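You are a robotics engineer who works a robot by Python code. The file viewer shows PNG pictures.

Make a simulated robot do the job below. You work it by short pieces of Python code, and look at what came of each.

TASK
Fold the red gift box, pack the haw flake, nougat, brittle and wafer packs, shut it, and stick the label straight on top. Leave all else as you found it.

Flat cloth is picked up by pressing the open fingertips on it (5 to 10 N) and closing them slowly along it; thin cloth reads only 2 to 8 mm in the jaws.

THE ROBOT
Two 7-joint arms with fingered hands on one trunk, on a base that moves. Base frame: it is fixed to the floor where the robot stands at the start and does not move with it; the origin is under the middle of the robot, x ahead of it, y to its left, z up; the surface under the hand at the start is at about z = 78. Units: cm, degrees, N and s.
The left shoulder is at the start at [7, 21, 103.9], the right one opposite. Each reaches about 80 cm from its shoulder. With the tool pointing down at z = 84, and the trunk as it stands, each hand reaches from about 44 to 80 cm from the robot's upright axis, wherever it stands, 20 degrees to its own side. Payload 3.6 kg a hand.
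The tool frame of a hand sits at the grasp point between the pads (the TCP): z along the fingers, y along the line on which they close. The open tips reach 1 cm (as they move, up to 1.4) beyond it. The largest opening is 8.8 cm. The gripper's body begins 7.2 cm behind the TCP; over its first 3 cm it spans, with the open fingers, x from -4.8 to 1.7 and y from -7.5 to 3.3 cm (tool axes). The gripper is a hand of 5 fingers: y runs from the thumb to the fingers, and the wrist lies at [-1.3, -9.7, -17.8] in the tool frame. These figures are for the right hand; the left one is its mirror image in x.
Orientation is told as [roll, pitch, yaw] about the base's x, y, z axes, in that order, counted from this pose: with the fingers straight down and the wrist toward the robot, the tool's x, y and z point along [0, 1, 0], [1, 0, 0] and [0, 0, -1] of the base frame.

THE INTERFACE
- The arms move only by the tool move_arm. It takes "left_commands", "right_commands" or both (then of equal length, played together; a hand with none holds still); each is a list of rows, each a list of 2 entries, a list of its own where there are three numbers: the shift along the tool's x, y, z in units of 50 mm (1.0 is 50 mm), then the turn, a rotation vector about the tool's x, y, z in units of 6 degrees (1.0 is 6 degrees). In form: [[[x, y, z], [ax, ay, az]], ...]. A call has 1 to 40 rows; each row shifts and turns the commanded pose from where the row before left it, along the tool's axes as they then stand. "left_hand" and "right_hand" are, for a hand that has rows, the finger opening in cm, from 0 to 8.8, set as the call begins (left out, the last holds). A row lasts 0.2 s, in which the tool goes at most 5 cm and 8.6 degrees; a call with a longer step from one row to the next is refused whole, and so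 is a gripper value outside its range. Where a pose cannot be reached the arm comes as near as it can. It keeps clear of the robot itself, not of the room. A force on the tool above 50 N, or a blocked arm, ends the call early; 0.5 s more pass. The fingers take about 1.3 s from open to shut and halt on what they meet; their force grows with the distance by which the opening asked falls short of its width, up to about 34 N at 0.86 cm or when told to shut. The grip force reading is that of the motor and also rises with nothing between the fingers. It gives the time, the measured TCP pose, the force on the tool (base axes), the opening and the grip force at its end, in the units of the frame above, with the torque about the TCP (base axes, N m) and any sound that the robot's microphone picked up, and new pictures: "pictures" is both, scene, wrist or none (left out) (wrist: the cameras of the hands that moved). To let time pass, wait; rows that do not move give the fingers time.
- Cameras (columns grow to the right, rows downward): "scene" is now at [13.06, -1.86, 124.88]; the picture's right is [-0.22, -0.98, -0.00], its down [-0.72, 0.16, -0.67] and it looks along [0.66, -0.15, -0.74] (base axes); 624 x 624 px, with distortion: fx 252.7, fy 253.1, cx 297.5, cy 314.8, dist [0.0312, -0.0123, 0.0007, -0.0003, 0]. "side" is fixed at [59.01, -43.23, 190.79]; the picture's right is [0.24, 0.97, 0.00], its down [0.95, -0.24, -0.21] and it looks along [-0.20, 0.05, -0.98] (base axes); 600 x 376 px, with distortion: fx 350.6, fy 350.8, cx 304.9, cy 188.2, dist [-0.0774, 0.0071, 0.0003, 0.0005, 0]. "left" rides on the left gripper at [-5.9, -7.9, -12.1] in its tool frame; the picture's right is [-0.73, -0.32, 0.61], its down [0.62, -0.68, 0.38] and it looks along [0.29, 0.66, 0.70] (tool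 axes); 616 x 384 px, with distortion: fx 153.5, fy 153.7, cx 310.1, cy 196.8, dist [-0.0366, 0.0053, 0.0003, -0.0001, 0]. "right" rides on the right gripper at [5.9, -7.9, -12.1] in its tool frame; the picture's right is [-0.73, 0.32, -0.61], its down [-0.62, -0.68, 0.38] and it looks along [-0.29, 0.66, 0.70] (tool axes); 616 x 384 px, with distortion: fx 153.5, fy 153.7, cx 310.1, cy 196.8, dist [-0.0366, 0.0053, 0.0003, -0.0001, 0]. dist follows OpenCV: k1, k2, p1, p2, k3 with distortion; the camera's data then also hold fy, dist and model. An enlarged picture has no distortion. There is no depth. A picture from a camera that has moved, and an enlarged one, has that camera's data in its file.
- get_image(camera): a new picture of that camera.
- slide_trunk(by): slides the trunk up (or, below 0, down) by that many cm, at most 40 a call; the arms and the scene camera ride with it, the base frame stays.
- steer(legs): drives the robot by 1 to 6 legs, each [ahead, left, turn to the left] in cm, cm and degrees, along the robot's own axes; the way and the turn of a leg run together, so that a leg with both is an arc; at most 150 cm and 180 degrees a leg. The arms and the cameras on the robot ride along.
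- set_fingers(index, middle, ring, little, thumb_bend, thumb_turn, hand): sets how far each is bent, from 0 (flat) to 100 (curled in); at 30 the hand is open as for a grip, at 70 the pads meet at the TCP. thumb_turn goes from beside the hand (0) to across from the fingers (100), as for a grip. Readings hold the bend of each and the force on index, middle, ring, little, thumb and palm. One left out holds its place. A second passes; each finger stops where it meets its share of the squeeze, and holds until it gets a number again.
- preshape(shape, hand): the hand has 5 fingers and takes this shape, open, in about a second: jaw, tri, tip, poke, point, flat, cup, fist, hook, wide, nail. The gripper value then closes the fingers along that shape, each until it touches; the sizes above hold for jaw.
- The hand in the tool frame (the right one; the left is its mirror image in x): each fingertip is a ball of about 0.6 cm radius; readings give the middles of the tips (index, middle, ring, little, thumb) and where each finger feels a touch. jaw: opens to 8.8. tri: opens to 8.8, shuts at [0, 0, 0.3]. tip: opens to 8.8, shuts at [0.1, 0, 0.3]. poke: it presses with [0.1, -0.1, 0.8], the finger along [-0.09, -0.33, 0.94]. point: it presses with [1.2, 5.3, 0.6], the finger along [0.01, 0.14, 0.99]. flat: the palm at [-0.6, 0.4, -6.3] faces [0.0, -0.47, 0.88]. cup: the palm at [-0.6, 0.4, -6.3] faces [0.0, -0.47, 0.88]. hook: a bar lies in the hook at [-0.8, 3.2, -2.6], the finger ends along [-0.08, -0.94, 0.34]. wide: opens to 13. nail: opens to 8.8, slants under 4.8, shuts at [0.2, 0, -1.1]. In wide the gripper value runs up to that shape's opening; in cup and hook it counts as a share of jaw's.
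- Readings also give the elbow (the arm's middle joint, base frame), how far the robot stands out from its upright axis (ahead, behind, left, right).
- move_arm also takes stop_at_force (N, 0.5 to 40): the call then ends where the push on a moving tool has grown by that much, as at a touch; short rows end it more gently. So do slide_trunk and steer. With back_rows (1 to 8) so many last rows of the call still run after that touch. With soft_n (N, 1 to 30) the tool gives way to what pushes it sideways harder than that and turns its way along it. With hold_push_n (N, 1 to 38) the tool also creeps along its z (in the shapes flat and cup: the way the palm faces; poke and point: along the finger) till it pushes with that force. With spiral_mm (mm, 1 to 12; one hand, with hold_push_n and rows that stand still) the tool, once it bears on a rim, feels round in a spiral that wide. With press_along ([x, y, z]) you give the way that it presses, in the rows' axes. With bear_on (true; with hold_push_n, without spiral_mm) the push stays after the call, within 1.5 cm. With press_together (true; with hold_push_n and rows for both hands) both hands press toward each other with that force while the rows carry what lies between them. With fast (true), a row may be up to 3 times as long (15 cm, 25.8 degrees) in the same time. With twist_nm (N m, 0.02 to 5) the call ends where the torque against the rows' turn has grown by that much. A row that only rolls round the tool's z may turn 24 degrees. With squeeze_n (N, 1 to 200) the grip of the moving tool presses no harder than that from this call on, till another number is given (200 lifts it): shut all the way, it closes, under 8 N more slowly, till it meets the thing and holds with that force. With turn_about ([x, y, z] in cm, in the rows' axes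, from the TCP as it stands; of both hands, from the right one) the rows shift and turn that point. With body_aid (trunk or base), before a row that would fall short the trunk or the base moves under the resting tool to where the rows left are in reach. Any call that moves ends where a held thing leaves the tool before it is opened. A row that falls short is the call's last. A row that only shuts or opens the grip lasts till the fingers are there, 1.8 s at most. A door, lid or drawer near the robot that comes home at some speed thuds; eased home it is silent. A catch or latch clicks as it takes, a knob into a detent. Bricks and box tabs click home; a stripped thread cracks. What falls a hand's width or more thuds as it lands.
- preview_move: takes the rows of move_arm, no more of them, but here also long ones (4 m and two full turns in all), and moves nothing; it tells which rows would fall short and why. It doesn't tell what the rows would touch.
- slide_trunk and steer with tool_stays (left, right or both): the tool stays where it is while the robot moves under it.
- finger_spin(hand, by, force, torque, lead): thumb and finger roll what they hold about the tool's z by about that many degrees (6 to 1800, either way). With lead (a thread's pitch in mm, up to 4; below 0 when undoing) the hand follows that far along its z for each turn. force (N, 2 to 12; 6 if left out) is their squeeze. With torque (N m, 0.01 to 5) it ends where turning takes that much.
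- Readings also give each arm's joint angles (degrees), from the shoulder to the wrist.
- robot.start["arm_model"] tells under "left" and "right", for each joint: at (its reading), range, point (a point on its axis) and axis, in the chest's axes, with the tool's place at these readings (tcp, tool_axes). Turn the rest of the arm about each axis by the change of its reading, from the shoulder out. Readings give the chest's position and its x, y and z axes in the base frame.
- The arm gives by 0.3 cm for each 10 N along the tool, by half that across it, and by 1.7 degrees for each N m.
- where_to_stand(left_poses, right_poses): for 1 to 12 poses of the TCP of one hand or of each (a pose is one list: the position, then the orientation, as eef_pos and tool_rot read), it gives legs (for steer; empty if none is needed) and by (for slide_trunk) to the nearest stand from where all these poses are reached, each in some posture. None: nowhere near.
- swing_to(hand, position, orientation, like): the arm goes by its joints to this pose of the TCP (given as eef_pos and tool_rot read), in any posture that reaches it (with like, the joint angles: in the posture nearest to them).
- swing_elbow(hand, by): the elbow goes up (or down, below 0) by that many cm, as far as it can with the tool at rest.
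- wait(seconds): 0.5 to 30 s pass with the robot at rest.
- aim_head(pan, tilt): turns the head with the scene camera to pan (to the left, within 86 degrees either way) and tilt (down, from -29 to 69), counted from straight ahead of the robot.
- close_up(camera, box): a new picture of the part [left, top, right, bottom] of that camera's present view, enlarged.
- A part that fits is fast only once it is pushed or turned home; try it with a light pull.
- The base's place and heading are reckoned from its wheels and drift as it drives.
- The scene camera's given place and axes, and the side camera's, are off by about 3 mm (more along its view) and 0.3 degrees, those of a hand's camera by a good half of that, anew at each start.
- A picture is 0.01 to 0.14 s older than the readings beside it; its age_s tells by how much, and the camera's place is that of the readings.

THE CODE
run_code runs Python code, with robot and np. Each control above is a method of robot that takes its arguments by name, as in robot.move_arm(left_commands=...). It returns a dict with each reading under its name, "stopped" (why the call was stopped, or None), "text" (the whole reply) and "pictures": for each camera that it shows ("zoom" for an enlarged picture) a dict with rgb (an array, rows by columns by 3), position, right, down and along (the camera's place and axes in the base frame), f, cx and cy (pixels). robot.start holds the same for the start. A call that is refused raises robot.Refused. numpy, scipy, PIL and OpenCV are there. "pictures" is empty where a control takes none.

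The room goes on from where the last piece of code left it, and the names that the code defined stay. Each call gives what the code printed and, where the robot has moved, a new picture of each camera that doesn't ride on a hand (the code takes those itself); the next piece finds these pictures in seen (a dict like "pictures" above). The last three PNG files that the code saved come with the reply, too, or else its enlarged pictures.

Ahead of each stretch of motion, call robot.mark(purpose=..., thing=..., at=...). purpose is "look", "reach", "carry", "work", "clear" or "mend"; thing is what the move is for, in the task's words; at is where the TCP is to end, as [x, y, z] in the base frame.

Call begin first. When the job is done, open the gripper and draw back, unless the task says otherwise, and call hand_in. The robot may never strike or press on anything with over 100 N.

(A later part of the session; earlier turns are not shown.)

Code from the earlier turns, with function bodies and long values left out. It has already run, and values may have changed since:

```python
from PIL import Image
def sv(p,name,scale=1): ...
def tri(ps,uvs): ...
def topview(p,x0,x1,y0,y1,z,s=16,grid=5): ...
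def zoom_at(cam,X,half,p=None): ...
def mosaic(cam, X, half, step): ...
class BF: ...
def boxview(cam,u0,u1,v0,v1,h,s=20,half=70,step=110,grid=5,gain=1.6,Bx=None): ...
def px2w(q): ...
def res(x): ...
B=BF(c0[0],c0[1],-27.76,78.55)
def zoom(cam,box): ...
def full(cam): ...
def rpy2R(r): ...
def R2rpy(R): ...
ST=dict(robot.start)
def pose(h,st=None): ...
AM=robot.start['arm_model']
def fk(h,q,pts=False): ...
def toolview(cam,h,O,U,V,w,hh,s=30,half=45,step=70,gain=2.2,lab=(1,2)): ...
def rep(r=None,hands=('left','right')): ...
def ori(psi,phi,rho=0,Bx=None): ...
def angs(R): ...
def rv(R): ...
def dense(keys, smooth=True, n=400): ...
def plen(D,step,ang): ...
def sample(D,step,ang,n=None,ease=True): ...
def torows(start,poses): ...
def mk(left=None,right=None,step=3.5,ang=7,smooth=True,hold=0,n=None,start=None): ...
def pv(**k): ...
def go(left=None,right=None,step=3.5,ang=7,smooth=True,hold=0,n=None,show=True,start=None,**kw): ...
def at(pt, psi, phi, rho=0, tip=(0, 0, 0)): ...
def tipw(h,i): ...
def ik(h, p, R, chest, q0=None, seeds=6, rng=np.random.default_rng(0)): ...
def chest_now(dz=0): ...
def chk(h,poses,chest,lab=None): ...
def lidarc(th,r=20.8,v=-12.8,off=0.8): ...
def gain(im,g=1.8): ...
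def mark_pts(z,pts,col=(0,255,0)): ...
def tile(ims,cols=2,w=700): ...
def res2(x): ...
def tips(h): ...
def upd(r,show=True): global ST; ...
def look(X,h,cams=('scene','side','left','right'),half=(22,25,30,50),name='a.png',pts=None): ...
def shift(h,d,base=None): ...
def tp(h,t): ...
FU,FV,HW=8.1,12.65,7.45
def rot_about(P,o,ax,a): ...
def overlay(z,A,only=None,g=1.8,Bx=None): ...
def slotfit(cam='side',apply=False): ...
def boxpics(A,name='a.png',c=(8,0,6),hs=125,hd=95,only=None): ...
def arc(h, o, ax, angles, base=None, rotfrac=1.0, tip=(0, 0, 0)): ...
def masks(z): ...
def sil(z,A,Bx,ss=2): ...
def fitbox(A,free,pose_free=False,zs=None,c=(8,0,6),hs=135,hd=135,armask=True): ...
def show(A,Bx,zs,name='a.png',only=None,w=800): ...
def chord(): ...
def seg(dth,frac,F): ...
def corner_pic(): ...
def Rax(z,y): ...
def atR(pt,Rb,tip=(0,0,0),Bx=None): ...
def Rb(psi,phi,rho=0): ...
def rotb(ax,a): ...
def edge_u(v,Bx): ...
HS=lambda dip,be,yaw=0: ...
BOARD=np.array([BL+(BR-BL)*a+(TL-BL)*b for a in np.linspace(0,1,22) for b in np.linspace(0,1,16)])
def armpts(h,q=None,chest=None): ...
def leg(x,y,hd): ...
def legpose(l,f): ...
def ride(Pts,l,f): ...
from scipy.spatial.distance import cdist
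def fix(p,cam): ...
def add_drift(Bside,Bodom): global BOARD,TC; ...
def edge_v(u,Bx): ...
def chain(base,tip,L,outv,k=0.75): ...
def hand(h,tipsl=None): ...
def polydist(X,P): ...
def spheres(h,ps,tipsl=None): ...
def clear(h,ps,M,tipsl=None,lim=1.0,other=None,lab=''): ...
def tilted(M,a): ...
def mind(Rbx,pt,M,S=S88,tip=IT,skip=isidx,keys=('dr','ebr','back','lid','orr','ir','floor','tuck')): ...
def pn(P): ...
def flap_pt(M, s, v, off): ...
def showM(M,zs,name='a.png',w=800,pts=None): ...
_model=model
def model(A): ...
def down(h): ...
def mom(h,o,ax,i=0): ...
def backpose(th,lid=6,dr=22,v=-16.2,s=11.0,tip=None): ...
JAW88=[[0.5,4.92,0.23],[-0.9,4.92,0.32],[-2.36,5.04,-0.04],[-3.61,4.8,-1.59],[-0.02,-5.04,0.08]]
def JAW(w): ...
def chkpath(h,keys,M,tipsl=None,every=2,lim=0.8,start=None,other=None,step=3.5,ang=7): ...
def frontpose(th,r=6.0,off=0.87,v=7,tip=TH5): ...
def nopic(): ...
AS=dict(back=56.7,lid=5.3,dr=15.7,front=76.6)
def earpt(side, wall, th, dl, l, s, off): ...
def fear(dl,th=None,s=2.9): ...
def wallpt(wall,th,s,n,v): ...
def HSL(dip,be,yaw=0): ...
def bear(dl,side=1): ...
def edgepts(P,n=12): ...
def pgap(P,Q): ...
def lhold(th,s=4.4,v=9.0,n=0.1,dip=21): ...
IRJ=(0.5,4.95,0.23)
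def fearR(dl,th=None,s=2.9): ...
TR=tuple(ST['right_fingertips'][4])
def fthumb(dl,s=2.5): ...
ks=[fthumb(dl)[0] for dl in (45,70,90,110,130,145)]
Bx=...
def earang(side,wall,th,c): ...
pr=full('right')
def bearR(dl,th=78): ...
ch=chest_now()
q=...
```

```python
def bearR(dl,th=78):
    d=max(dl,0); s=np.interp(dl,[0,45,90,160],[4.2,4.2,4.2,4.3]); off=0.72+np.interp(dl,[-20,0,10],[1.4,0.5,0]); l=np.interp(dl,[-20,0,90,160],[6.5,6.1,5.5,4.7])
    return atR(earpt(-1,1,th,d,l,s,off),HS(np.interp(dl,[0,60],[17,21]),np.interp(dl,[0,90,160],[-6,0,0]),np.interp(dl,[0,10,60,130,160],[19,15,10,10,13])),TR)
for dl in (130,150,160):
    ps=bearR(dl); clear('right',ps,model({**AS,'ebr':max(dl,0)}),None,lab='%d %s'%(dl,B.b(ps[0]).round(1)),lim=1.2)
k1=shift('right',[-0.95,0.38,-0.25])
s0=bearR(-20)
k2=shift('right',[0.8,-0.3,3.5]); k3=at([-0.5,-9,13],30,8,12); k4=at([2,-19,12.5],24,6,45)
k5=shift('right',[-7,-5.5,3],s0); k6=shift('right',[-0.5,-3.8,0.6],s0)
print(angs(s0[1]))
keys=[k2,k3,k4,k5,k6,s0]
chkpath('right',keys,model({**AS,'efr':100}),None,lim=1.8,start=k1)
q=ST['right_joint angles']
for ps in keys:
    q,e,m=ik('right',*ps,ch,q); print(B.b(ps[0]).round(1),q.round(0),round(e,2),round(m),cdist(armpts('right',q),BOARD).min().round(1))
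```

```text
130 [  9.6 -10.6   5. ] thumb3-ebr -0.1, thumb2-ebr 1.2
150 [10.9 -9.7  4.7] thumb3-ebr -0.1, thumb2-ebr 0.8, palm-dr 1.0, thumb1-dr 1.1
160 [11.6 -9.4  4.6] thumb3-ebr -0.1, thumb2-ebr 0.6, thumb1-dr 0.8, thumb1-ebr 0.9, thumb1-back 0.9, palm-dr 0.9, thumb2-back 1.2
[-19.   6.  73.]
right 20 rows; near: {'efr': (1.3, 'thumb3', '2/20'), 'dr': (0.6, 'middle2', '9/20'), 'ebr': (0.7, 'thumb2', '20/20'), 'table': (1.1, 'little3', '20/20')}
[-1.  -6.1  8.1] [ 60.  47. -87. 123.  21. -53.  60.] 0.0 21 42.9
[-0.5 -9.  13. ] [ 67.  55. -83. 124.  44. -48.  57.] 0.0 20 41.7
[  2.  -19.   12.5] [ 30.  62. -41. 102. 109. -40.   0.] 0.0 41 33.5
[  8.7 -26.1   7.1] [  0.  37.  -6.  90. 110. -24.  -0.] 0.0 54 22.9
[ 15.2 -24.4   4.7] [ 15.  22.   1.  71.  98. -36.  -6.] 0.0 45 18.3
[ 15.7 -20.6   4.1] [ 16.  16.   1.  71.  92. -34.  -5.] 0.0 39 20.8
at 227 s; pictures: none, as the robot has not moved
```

```python
k3=at([-1,-10,13],30,8,12); k4=at([0.8,-20,12.5],24,6,45)
keys=[k2,k3,k4,k5,k6,s0]
chkpath('right',keys,model({**AS,'efr':100}),None,lim=1.8,start=k1)
robot.mark(purpose='work',thing='front-right ear of the red gift box',at=list(k1[0]))
r=go(right=[k1],n=2)
print(earang(-1,-1,69,tp('right',ST['right_touch'][4])) if ST['right_touch'][4] else None)
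robot.mark(purpose='reach',thing='back-right ear of the red gift box',at=list(s0[0]))
r=go(right=keys); rep()
print(ST['right_joint angles'])
A,Bx,zs=fitbox({**AS,'efr':90,'front':73},['back','front','efr'],True)
show(A,Bx,zs)
print(B.b(tipw('right',4)))
```

```text
right 20 rows; near: {'efr': (1.2, 'thumb3', '2/20'), 'dr': (1.8, 'little2', '7/20'), 'ebr': (0.7, 'thumb2', '20/20'), 'table': (1.1, 'little3', '20/20')}
t 228.0 right box [-2.98 -5.39  4.41] ang [36.  12.5  0.1] F [0.5 0.1 0.7] w 7.72 ff [0.0, 0.0, 0.1, 0.0, 0.7, 0.0] q6 -55.7
(np.float64(159.3252846076618), np.float64(5.0379199577057))
t 232.7 right box [ 15.85 -20.47   4.16] ang [-19.   6.  73.] F [-0.1 -0.6 -1. ] w 8.73 ff [0.1, 0.1, 0.1, 0.1, 0.0, 0.0] q6 -16.2
t 232.7 left box [8.71 9.08 3.71] ang [  1.3  15.4 -69.4] F [ 1.8  1.8 13.1] w 0.1 ff [22.5, 8.7, 1.4, 0.0, 33.6, 0.1] q6 -33.3
t 232.7 right box [ 15.85 -20.47   4.16] ang [-19.   6.  73.] F [-0.1 -0.6 -1. ] w 8.73 ff [0.1, 0.1, 0.1, 0.1, 0.0, 0.0] q6 -16.2
[20.3, 34.4, -28.4, 72.1, 132.2, -16.2, -20.4]
{'back': 78.2, 'front': 68.9, 'efr': 97.0} pose shift [-0.04 -0.05  0.13]
[ 11.16 -18.77   3.62]
at 233 s; pictures: scene, side, a.png
```

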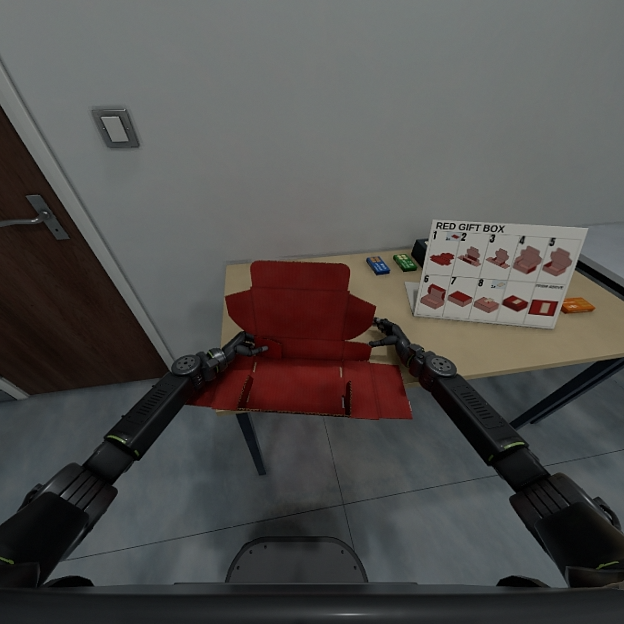

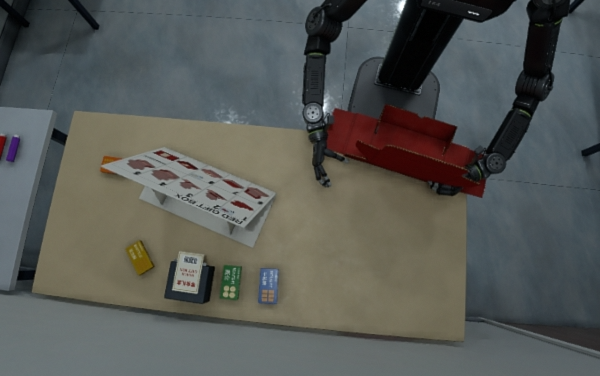

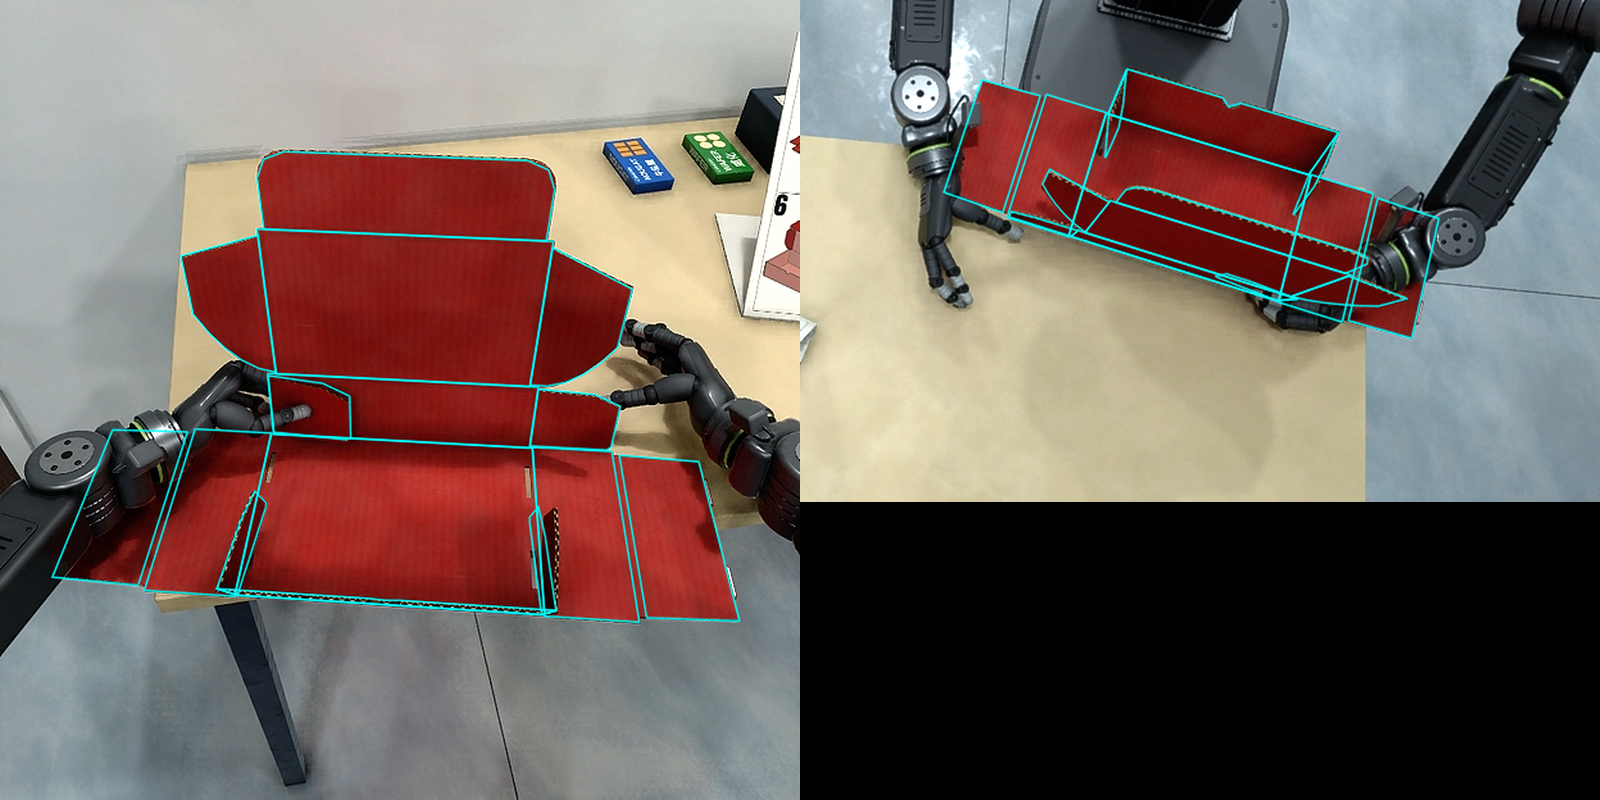

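```python
B.set(Bx.x,Bx.y,Bx.a); AS.update(efr=86,front=70,back=78)
ks=[bearR(dl)[0:2] for dl in (0,20,45,70,90,110,130,150)]
robot.mark(purpose='work',thing='back-right ear of the red gift box',at=list(ks[-1][0]))
r=go(right=ks,step=1.5); rep()
A,Bx,zs=fitbox({**AS,'ebr':150},['back','front'],True)
show(A,Bx,zs)
print(B.b(tipw('right',4)),ST['right_touch'])
if ST['right_touch'][4]: print(earang(-1,1,A['back'],Bx.b(B.w(tp('right',ST['right_touch'][4])))))
```

```text
t 235.7 right box [10.72 -9.73  4.67] ang [-11.7  -0.   68.8] F [-0.8  0.6  0.5] w 8.03 ff [0.0, 0.0, 0.1, 0.0, 0.9, 0.0] q6 7.2
t 235.7 left box [8.76 9.1  3.7 ] ang [  1.1  15.4 -69.5] F [ 1.5  0.6 13.7] w 0.1 ff [23.8, 8.2, 1.4, 0.1, 34.0, 0.1] q6 -33.4
t 235.7 right box [10.72 -9.73  4.67] ang [-11.7  -0.   68.8] F [-0.8  0.6  0.5] w 8.03 ff [0.0, 0.0, 0.1, 0.0, 0.9, 0.0] q6 7.2
{'back': 78.0, 'front': 69.2} pose shift [-0.12  0.04 -0.57]
[ 5.94 -8.63  4.74] [None, None, None, None, [0.11, -4.51, 0.52]]
(np.float64(150.4171764810005), np.float64(4.7728580839731825))
at 236 s; pictures: scene, side, a.png
```

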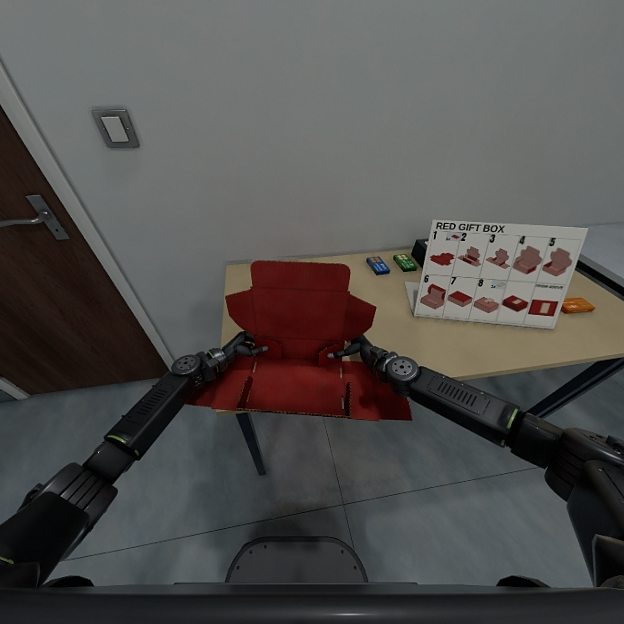

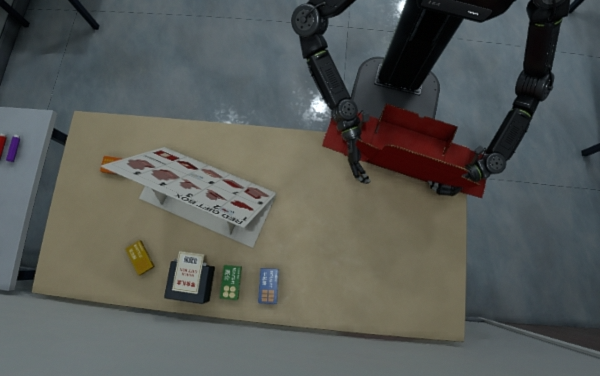

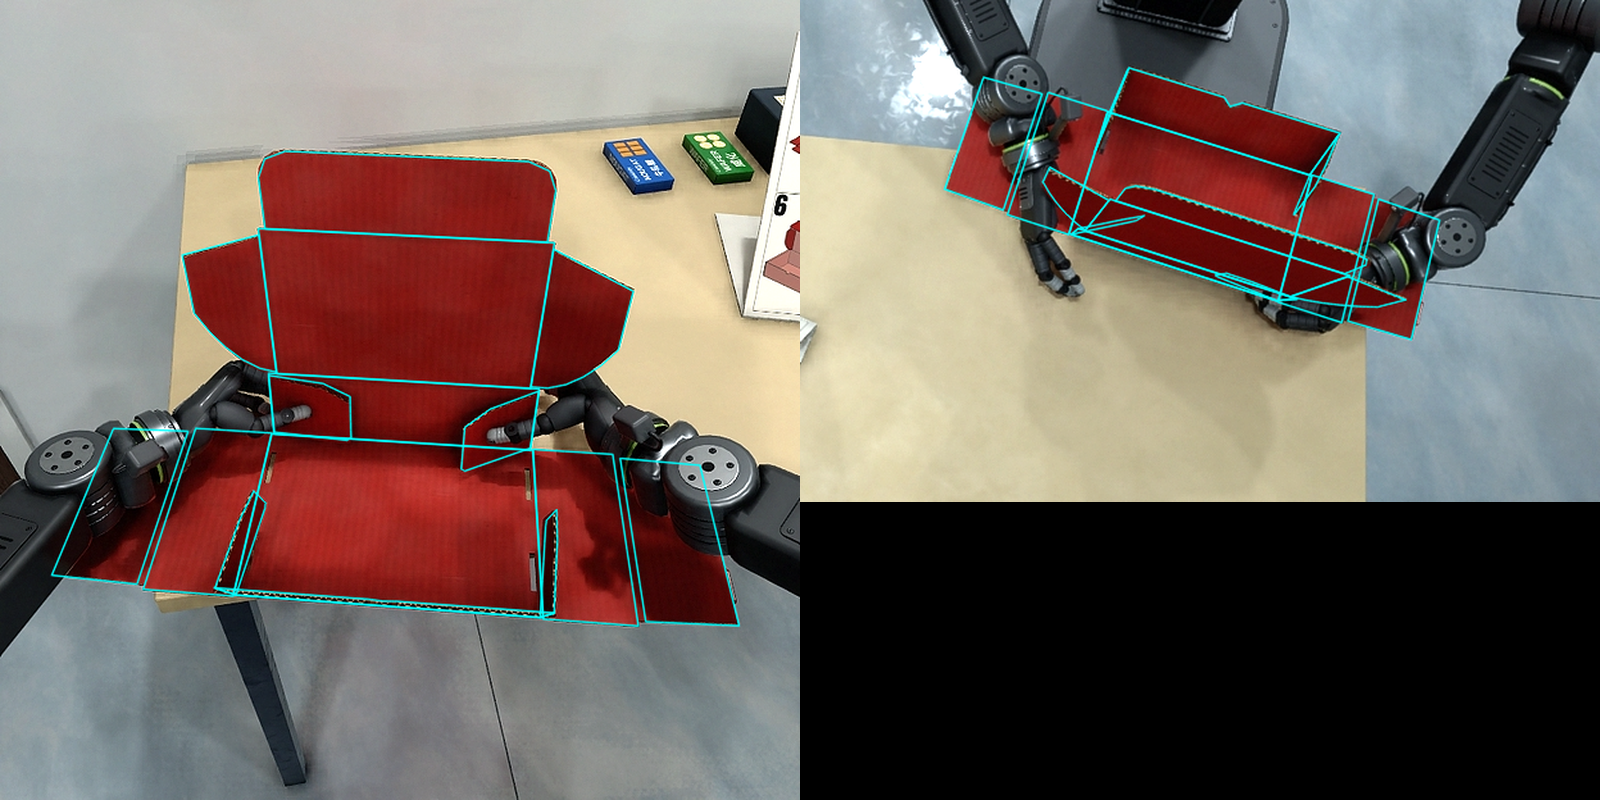

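```python
B.set(Bx.x,Bx.y,Bx.a); AS.update(front=69.3,ebr=87)
print([round(edge_u(v,B),1) for v in (12,0,-12.6,-20,-26,-30,-36)])
def sidept(side,th,al,u,L,off):
    # point L along the inner panel (from its crease), off outside it
    t=np.radians(th); a=np.radians(th+al/2); b=np.radians(th+al)
    w=12.65+7.55*np.cos(t)+0.65*np.cos(a)+L*np.cos(b)+off*np.sin(b); z=-0.1+7.55*np.sin(t)+0.65*np.sin(a)+L*np.sin(b)-off*np.cos(b)
    return np.array([u,side*w,z])
def rside(th):
    off=np.interp(th,[-8,0,20,60],[1.0,1.3,0.9,0.8]); L=np.interp(th,[0,40,90],[5.0,5.3,5.6])
    return atR(sidept(-1,th,0,np.interp(th,[0,25,90],[-4.2,-4.2,-3.2]),L,off),HS(np.interp(th,[0,30,90],[19,21,40]),np.interp(th,[0,90],[0,-8]),np.interp(th,[0,90],[12,4])),IRJ)
q=ST['right_joint angles']
for th in (-6,0,10,20,35,50,65,80,90):
    ps=rside(th); q,e,m=ik('right',*ps,ch,q)
    clear('right',ps,model({**AS,'orr':max(th,0)}),JAW88,lab='%d %s e%.2f m%.0f'%(th,B.b(ps[0]).round(1),e,m),lim=1.5)
    print('    ',q.round(0),angs(ps[1]).round(0))
k1=shift('right',[0.75,0.35,-0.1])
s0=rside(-6)
keys=[shift('right',[-1.2,-3,0.3]),shift('right',[-1.8,-8,0.8]),atR([3,-29.5,6.3],HS(20,0,12),IRJ),shift('right',[0,-5.2,4],s0),shift('right',[0,-4.2,0.3],s0),s0]
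chkpath('right',keys,model({**AS}),JAW88,lim=1.8,start=k1)
```

```text
[np.float64(-7.0), np.float64(-4.2), np.float64(-1.3), np.float64(0.4), np.float64(1.8), np.float64(2.8), np.float64(4.2)]
-6 [ -9.1 -25.   -2.9] e0.00 m46 index1-ir 0.3, index2-ir 0.4, index3-ir 1.2
     [  5.  69. -67.  98.  60.  35.  67.] [-12.  -0.  71.]
0 [ -9.1 -25.2  -1.8] e0.00 m44 index1-ir -0.6, index2-ir -0.6, index3-ir 0.1, middle1-ir 1.0, middle2-ir 1.0, middle3-ir 1.5
     [  1.  70. -61. 100.  59.  34.  68.] [-12.  -0.  71.]
10 [ -9.1 -25.3   0.7] e0.00 m39 index1-ir -0.2, index2-ir -0.2, index3-ir 0.0, middle1-ir 1.3, middle2-ir 1.3
     [  1.  75. -61. 105.  62.  33.  66.] [-11.   1.  70.]
20 [ -9.1 -25.    3.1] e0.00 m33 index2-ir -0.1, index3-ir 0.0, index1-ir 0.1, middle2-ir 1.5
     [  2.  78. -61. 111.  65.  32.  62.] [-10.   2.  70.]
35 [ -9.  -23.8   6.3] e0.00 m26 index3-ir 0.1, index2-ir 0.2, index1-ir 0.6, middle3-ir 1.5
     [  3.  83. -60. 118.  74.  28.  54.] [-9.  3. 67.]
50 [ -8.7 -21.8   9. ] e0.00 m18 index3-ir 0.1, index2-ir 0.4, index1-ir 1.0, middle3-ir 1.3
     [  4.  85. -56. 126.  93.  22.  33.] [-8.  4. 63.]
65 [ -8.5 -19.1  11.1] e0.00 m11 index3-ir 0.0, index2-ir 0.5, middle3-ir 1.2, index1-ir 1.4
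     [ 33.  86. -81. 133. 123.  22.   2.] [-6.  6. 58.]
80 [ -8.3 -15.9  12.4] e0.00 m6 index3-ir -0.0, index2-ir 0.6, middle3-ir 1.0
     [-21.  64. -14. 138.  16. -24.  94.] [-5.  7. 53.]
90 [ -8.1 -13.6  12.8] e0.00 m3 index3-ir -0.0, index2-ir 0.7, middle3-ir 0.8
     [-13.  60. -21. 141.  16. -33.  90.] [-4.  8. 50.]
right 14 rows; near: {'dr': (1.7, 'thumb1', '1/14'), 'ebr': (-0.8, 'thumb2', '1/14'), 'table': (1.5, 'little3', '1/14'), 'ir': (0.3, 'index1', '14/14')}
at 236 s; pictures: none, as the robot has not moved
```

```python
print(ST['trunk travel left (down, up)'],AM['right']['range'])
p_,R_,Ps,_=fk('right',ST['right_joint angles'],True); print(B.b(Ps@ch[1].T+ch[0]).round(1))
def tryp(h,ps,q0=None,lab=''):
    q,e,m=ik(h,*ps,chest_now(),q0 if q0 is not None else ST[h+'_joint angles']); print(lab,B.b(ps[0]).round(1),q.round(0),'e%.2f m%.0f'%(e,m)); return q
for ori_ in ((0,10,60),(25,10,55),(45,30,40),(60,40,30),(90,50,0)):
    tryp('right',at(sidept(-1,90,0,-2,5.6,0.8),*ori_,IRJ),lab='a0 '+str(ori_))
for ori_ in ((15,30,20),(25,30,20),(35,30,15),(30,25,30)):
    tryp('right',at(sidept(-1,90,60,-2.5,5.5,0.8),*ori_,IRJ),lab='a60 '+str(ori_))
for ori_ in ((15,20,0),(30,20,0),(60,5,0),(90,0,0)):
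    tryp('right',at(sidept(-1,90,95,-1,5.5,0.8),*ori_,IRJ),lab='a95 '+str(ori_))
tryp('right',at([0,-12.2,3],90,0),lab='pinch')
```

```text
[-70.3, 23.7] [[-66.0, 170.0], [-23.0, 147.0], [-147.0, 147.0], [2.0, 144.0], [-164.0, 164.0], [-81.0, 81.0], [-172.0, 172.0]]
[[-39.9 -17.4  38.6]
 [-39.4 -24.1  38.6]
 [-34.8 -30.3  33.5]
 [-22.3 -42.7  20.8]
 [-14.9 -38.2  16.3]
 [ -2.1 -24.4  10.1]
 [  1.9 -21.    8.5]]
a0 (0, 10, 60) [ -6.8 -13.9  12.5] [ 51.  77. -94. 131. 125.  21.  -2.] e0.00 m13
a0 (25, 10, 55) [ -6.2 -15.9  12.6] [  1.  60. -20. 116. 113. -36.  -5.] e0.00 m28
a0 (45, 30, 40) [ -4.6 -16.8  11.1] [  7.  55. -22. 105. 127. -48. -47.] e0.00 m33
a0 (60, 40, 30) [ -3.4 -17.   10.5] [ 11.  47. -21.  95. 129. -62. -64.] e0.00 m19
a0 (90, 50, 0) [ -1.5 -16.8  10.1] [ 46.  59. -74.  86. -10.  60.  64.] e0.00 m21
a60 (15, 30, 20) [-6.5 -9.6  9. ] [-15.  31. -22. 136.   7. -40.  34.] e0.00 m8
a60 (25, 30, 20) [ -6.2 -10.3   9. ] [ -5.  49. -30. 133.  15. -29.  42.] e0.00 m11
a60 (35, 30, 15) [ -5.7 -10.9   9.1] [ 19.  64. -56. 130.   3. -21.  64.] e0.00 m14
a60 (30, 25, 30) [ -6.1 -10.7   9.3] [  73.   67. -115.  126.  134.   17.  -40.] e0.00 m18
a95 (15, 20, 0) [-5.4 -8.3  6.7] [-13.   4. -23. 134. -13. -64.  12.] e0.00 m10
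a95 (30, 20, 0) [-4.8 -9.4  6.7] [ 26.  51. -62. 133.   1. -56.  57.] e0.00 m11
a95 (60, 5, 0) [ -3.  -11.2   8. ] [ 56.  57. -77. 120.  60. -44.  10.] e0.00 m24
a95 (90, 0, 0) [ -0.5 -11.6   8.4] [ 71.  49. -88. 102. 100. -51. -43.] e0.00 m30
pinch [ -0.  -12.2   3. ] [ 62.  47. -84.  96.  97. -49. -49.] e0.00 m32
at 236 s; pictures: none, as the robot has not moved
```

```python
def rside(th):
    off=np.interp(th,[-8,0,20,60],[1.3,1.6,1.0,0.8]); L=np.interp(th,[0,40,90],[5.0,5.3,5.6])
    return at(sidept(-1,th,0,np.interp(th,[0,25,90],[-3.8,-3.8,-2.5]),L,off),np.interp(th,[0,35,65,90],[-8,4,18,27]),np.interp(th,[0,90],[0,12]),np.interp(th,[0,30,90],[72,68,50]),IRJ)
q=ST['right_joint angles']
for th in (-6,0,10,20,35,50,65,80,90):
    ps=rside(th); q,e,m=ik('right',*ps,ch,q)
    clear('right',ps,model({**AS,'orr':max(th,0)}),JAW88,lab='%d %s e%.2f m%.0f'%(th,B.b(ps[0]).round(1),e,m),lim=1.5)
s0=rside(-6)
keys=[shift('right',[-1.2,-3,0.3]),shift('right',[-1.8,-8,0.8]),atR([4,-29.5,6.5],HS(20,0,10),IRJ),shift('right',[0,-5.4,5],s0),shift('right',[0,-4.2,0.3],s0),s0]
chkpath('right',keys,model({**AS}),JAW88,lim=1.8,start=k1)
robot.mark(purpose='work',thing='back-right ear of the red gift box',at=list(k1[0]))
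r=go(right=[k1],n=2)
if ST['right_touch'][4]: print(earang(-1,1,78,tp('right',ST['right_touch'][4])))
robot.mark(purpose='reach',thing='right side wall of the red gift box',at=list(s0[0]))
r=go(right=keys,step=3); rep()
A,Bx,zs=fitbox({**AS},['back','front','ebr','efr'],True)
show(A,Bx,zs)
print(B.b(tipw('right',0)))
```

```text
-6 [ -8.8 -25.3  -3.3] e0.00 m45 index1-ir 0.7, index2-ir 0.8
0 [ -8.8 -25.5  -2.1] e0.00 m46 index1-ir -0.3, index2-ir -0.3, index3-ir 0.4, middle1-ir 1.4, middle2-ir 1.4
10 [ -8.8 -25.9   0.4] e0.00 m44 index1-ir -0.0, index2-ir -0.0, index3-ir 0.2
20 [ -8.7 -25.8   2.9] e0.00 m40 index2-ir 0.0, index3-ir 0.1, index1-ir 0.2
35 [ -8.5 -25.    6.1] e0.00 m35 index3-ir 0.2, index2-ir 0.3, index1-ir 0.7
50 [ -8.  -23.4   8.8] e0.00 m31 index3-ir 0.1, index2-ir 0.4, index1-ir 1.1, middle3-ir 1.3
65 [ -7.5 -21.1  10.9] e0.00 m29 index3-ir 0.0, index2-ir 0.5, middle3-ir 1.1, index1-ir 1.5
80 [ -6.9 -18.2  12.1] e0.00 m26 index3-ir 0.0, index2-ir 0.6, middle3-ir 0.8, middle2-ir 1.5
90 [ -6.5 -16.1  12.4] e0.00 m25 index3-ir -0.0, middle3-ir 0.6, index2-ir 0.7, middle2-ir 1.3
right 14 rows; near: {'dr': (1.7, 'thumb1', '1/14'), 'ebr': (-0.9, 'thumb2', '1/14'), 'table': (1.5, 'little3', '1/14'), 'ir': (0.7, 'index1', '14/14')}
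t 237.2 right box [11.7  -9.41  4.72] ang [-11.4  -0.   68.8] F [-1.2  0.3  0. ] w 7.86 ff [0.1, 0.0, 0.1, 0.1, 0.9, 0.1] q6 6.5
(np.float64(161.9496048742335), np.float64(4.4806875219613325))
t 241.1 right box [ -8.64 -25.26  -3.26] ang [-7.9 -0.1 72. ] F [ 0.3  0.9 -0.2] w 8.73 ff [0.1, 0.0, 0.0, 0.0, 0.1, 0.0] q6 -34.6
t 241.1 left box [8.78 9.13 3.7 ] ang [  1.8  15.4 -69.5] F [ 1.   1.2 12.8] w 0.09 ff [25.1, 6.1, 1.3, 0.0, 34.3, 0.0] q6 -33.3
t 241.1 right box [ -8.64 -25.26  -3.26] ang [-7.9 -0.1 72. ] F [ 0.3  0.9 -0.2] w 8.73 ff [0.1, 0.0, 0.0, 0.0, 0.1, 0.0] q6 -34.6
{'back': 78.2, 'front': 68.9, 'ebr': 87.5, 'efr': 88.0} pose shift [0.03 0.01 0.1 ]
[ -3.69 -25.59  -2.86]
at 241 s; pictures: scene, side, a.png
```

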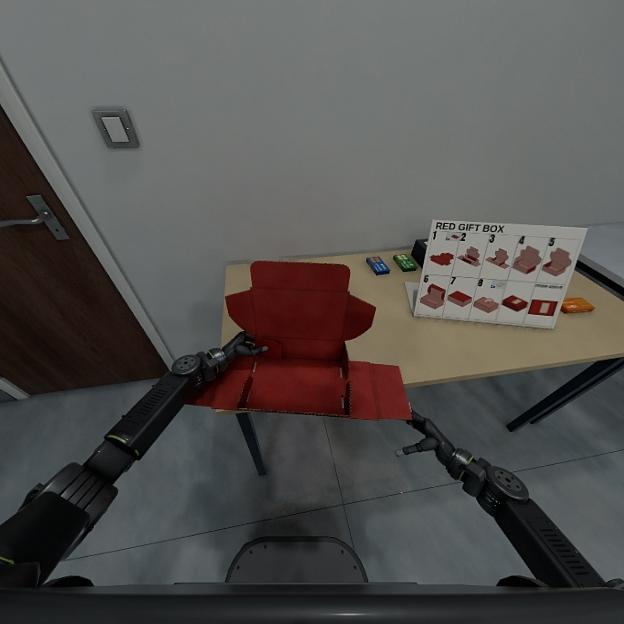

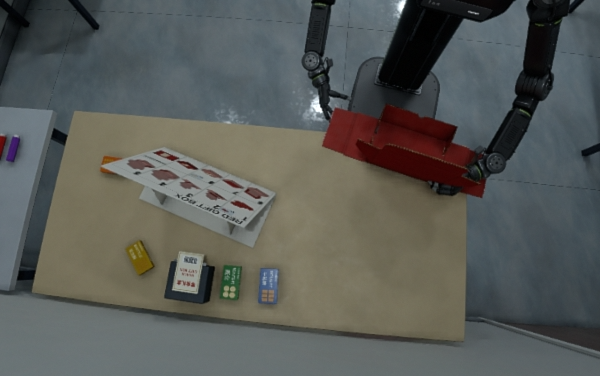

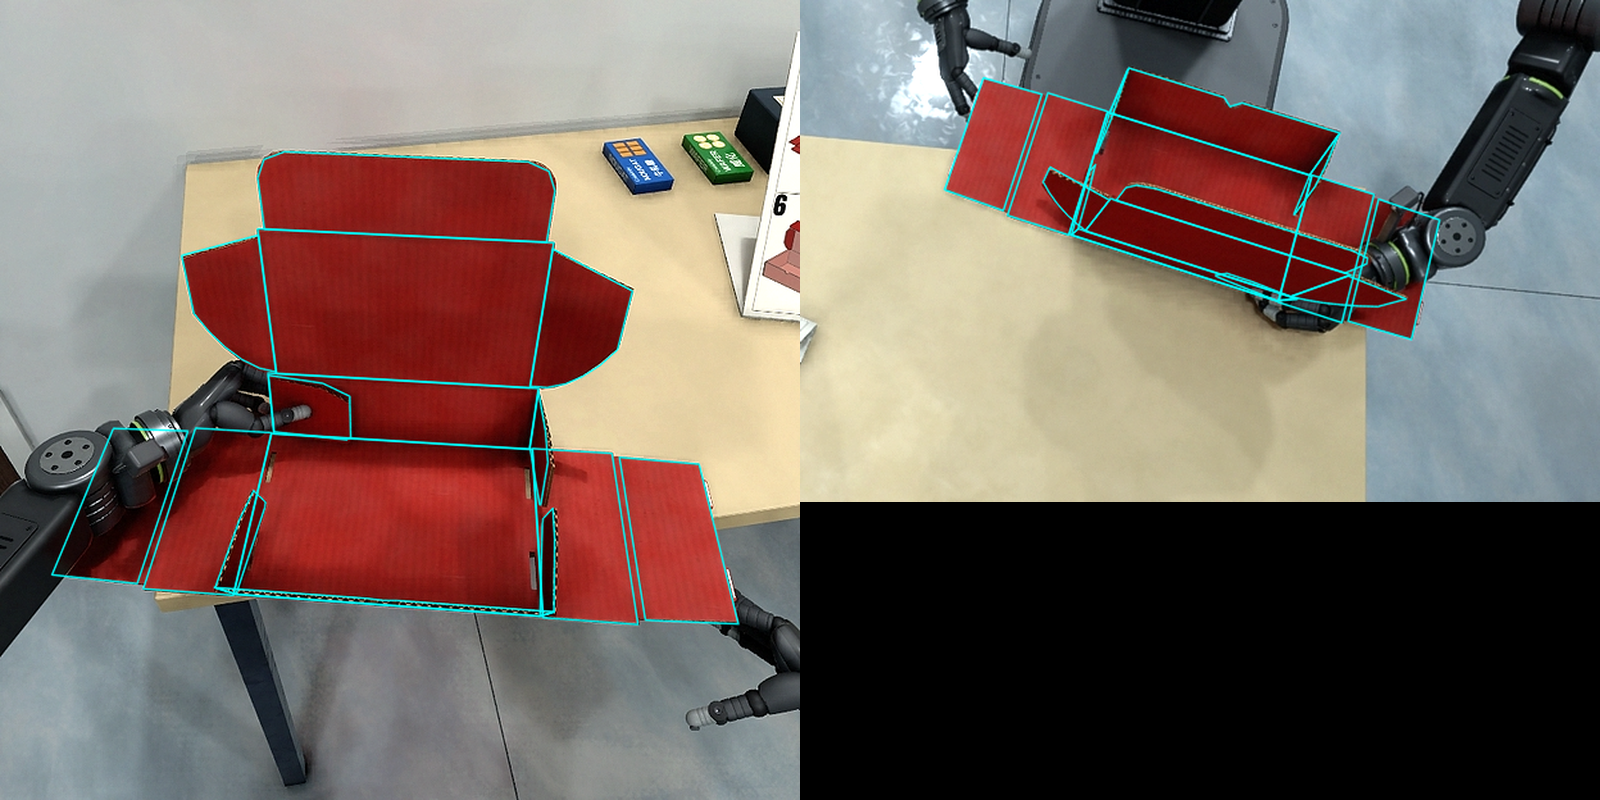

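```python
AS.update(ebr=84,efr=86,front=69)
ks=[rside(t) for t in (0,10,20,35,48,60)]
robot.mark(purpose='work',thing='right side wall of the red gift box',at=list(rside(88)[0]))
r=go(right=ks,step=1.8); rep()
A,Bx,zs=fitbox({**AS,'orr':58,'ir':4},['back','front','orr','ir'],True)
show(A,Bx,zs)
print(B.b(tipw('right',0)),ST['right_touch'])
```

```text
t 244.7 right box [ -7.72 -21.85  10.22] ang [15.7  7.9 58.8] F [-0.6 -1.  -0.1] w 8.6 ff [1.1, 0.0, 0.0, 0.1, 0.0, 0.0] q6 -32.3
t 244.7 left box [8.8  9.14 3.6 ] ang [  1.6  15.4 -69.3] F [ 1.   1.8 12.2] w 0.18 ff [23.8, 10.5, 2.8, 0.1, 37.6, 0.1] q6 -33.4
t 244.7 right box [ -7.72 -21.85  10.22] ang [15.7  7.9 58.8] F [-0.6 -1.  -0.1] w 8.6 ff [1.1, 0.0, 0.0, 0.1, 0.0, 0.0] q6 -32.3
{'back': 78.7, 'front': 66.5, 'orr': 57.5, 'ir': 6.9} pose shift [ 0.21 -0.01  0.12]
[ -3.27 -20.09  11.22] [[0.85, 5.53, 0.56], None, None, None, None]
at 245 s; pictures: scene, side, a.png
```

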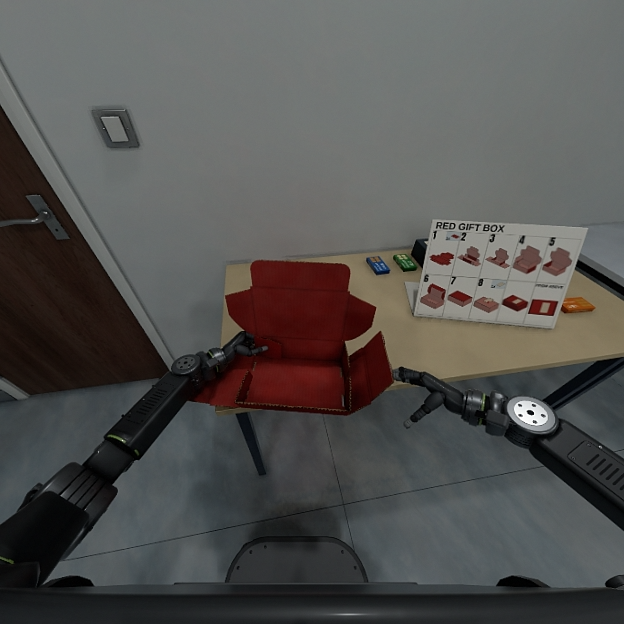

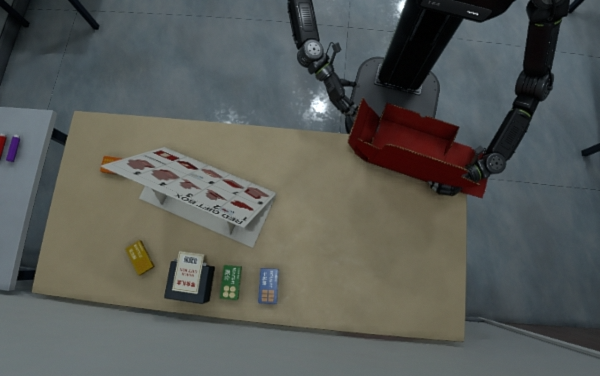

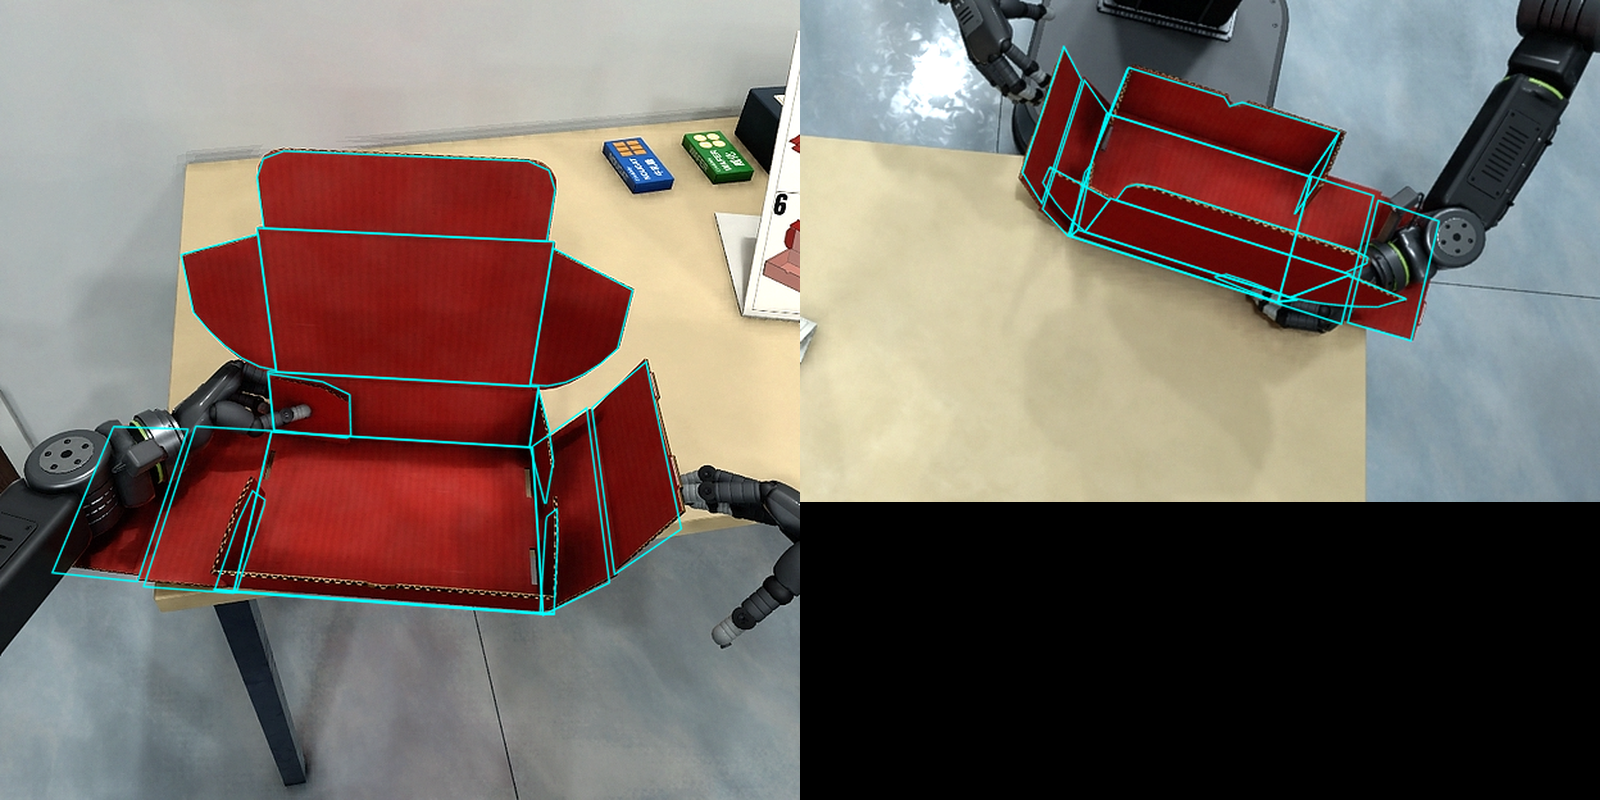

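```python
def model(A):
    M=_model({k:v for k,v in A.items() if k not in('tilt','pitch')})
    if A.get('pitch'):
        M={k:(P if k in('back','lid','tuck','dl','dr','ebl','ebr') else rot_about(P,[FU,0,0],[0,1,0],A['pitch'])) for k,P in M.items()}
    return tilted(M,A['tilt']) if A.get('tilt') else M
A,Bx,zs=fitbox({**AS,'orr':58,'ir':6,'pitch':3},['back','front','orr','ir','pitch'],True)
show(A,Bx,zs)
for pt in (0,2,4):
    print(pt,[round(pgap(model({**A,'pitch':pt,'orr':o})['ir'],model(A)['dr']),2) for o in (58,62,66,70,75,80,86)])
```

```text
{'back': 77.9, 'front': 69.3, 'orr': 55.8, 'ir': 11.0, 'pitch': 4.4} pose shift [-0.08  0.04 -0.38]
0 [np.float64(1.97), np.float64(1.11), np.float64(0.86), np.float64(0.95), np.float64(1.09), np.float64(1.23), np.float64(1.41)]
2 [np.float64(1.82), np.float64(0.8), np.float64(0.41), np.float64(0.58), np.float64(0.77), np.float64(0.93), np.float64(1.13)]
4 [np.float64(1.78), np.float64(0.72), np.float64(0.02), np.float64(0.21), np.float64(0.44), np.float64(0.63), np.float64(0.85)]
at 245 s; pictures: a.png
```

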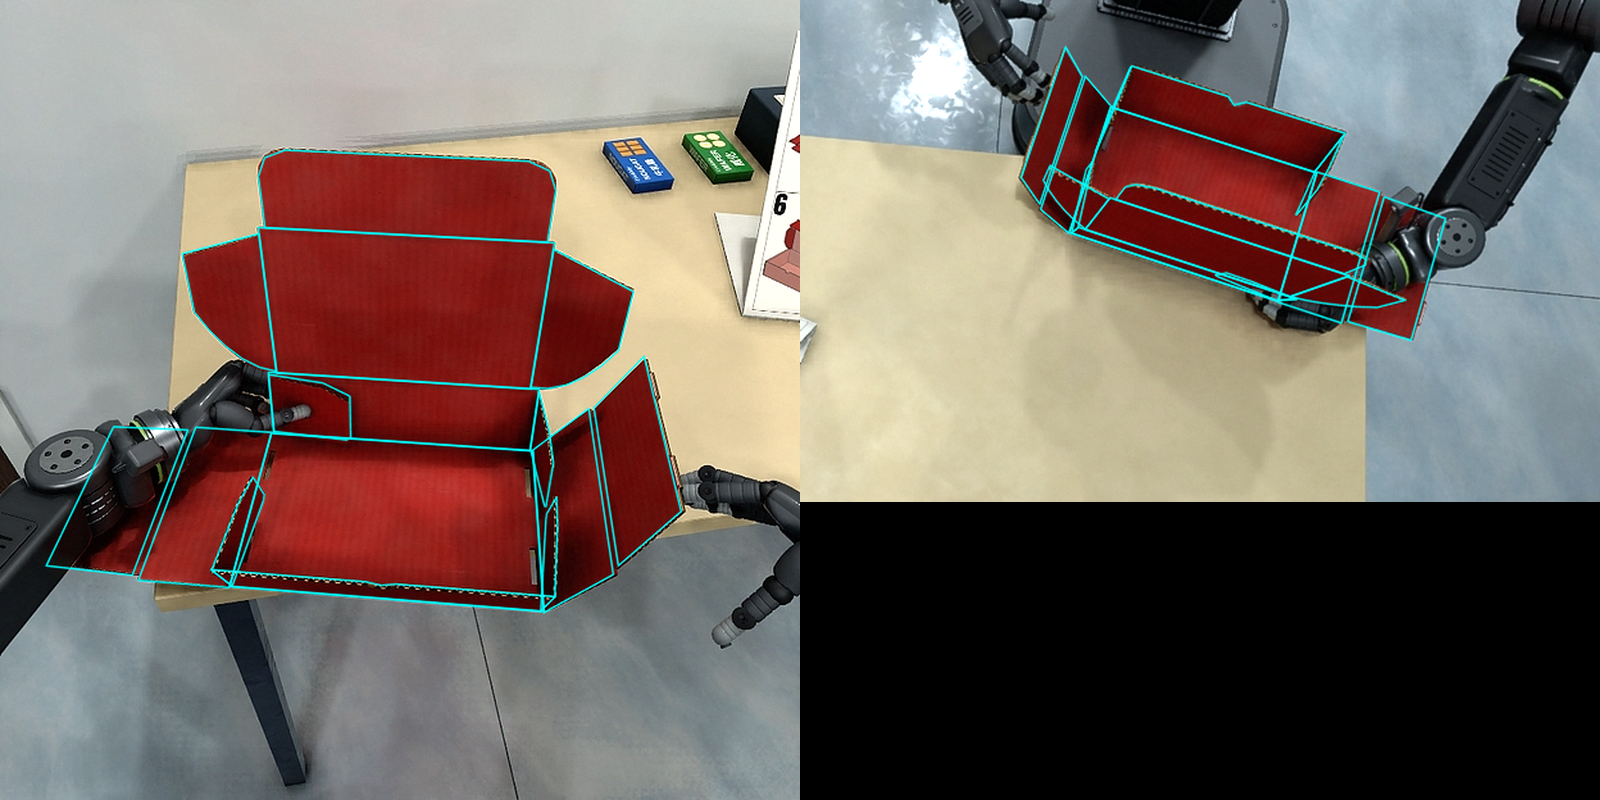

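```python
B.set(Bx.x,Bx.y,Bx.a)
def rside2(th,L,u):
    return at(sidept(-1,th,0,u,L,0.8),np.interp(th,[0,35,65,90],[-8,4,18,27]),np.interp(th,[0,90],[0,12]),np.interp(th,[0,30,90],[72,68,50]),IRJ)
ks=[rside2(61,4.3,-3.5),rside2(70,4.1,-3.3),rside2(80,4.1,-3.0),rside2(88,4.2,-2.7)]
r=go(right=ks,step=1.0); rep()
A,Bx,zs=fitbox({**AS,'orr':82,'ir':14,'pitch':0},['back','front','orr','ir','pitch','dr'],True)
show(A,Bx,zs)
print(B.b(tipw('right',0)),ST['right_touch'])
```

```text
t 247.0 right box [ -6.84 -16.44  11.13] ang [26.2 11.8 50.7] F [ 0.4 -2.   0.5] w 8.48 ff [1.0, 0.0, 0.1, 0.0, 0.0, 0.1] q6 -31.2
t 247.0 left box [8.79 9.16 3.63] ang [  2.   15.4 -69.4] F [ 1.3  1.3 12.8] w 0.03 ff [26.3, 4.0, 2.6, 0.0, 35.0, 0.1] q6 -33.5
t 247.0 right box [ -6.84 -16.44  11.13] ang [26.2 11.8 50.7] F [ 0.4 -2.   0.5] w 8.48 ff [1.0, 0.0, 0.1, 0.0, 0.0, 0.1] q6 -31.2
{'back': 77.7, 'front': 69.8, 'orr': 83.0, 'ir': 15.4, 'pitch': 0.2, 'dr': 16.7} pose shift [-0.01 -0.01  0.17]
[ -2.61 -13.89  12.49] [[0.84, 5.56, 0.51], None, None, None, None]
at 247 s; pictures: scene, side, a.png
```

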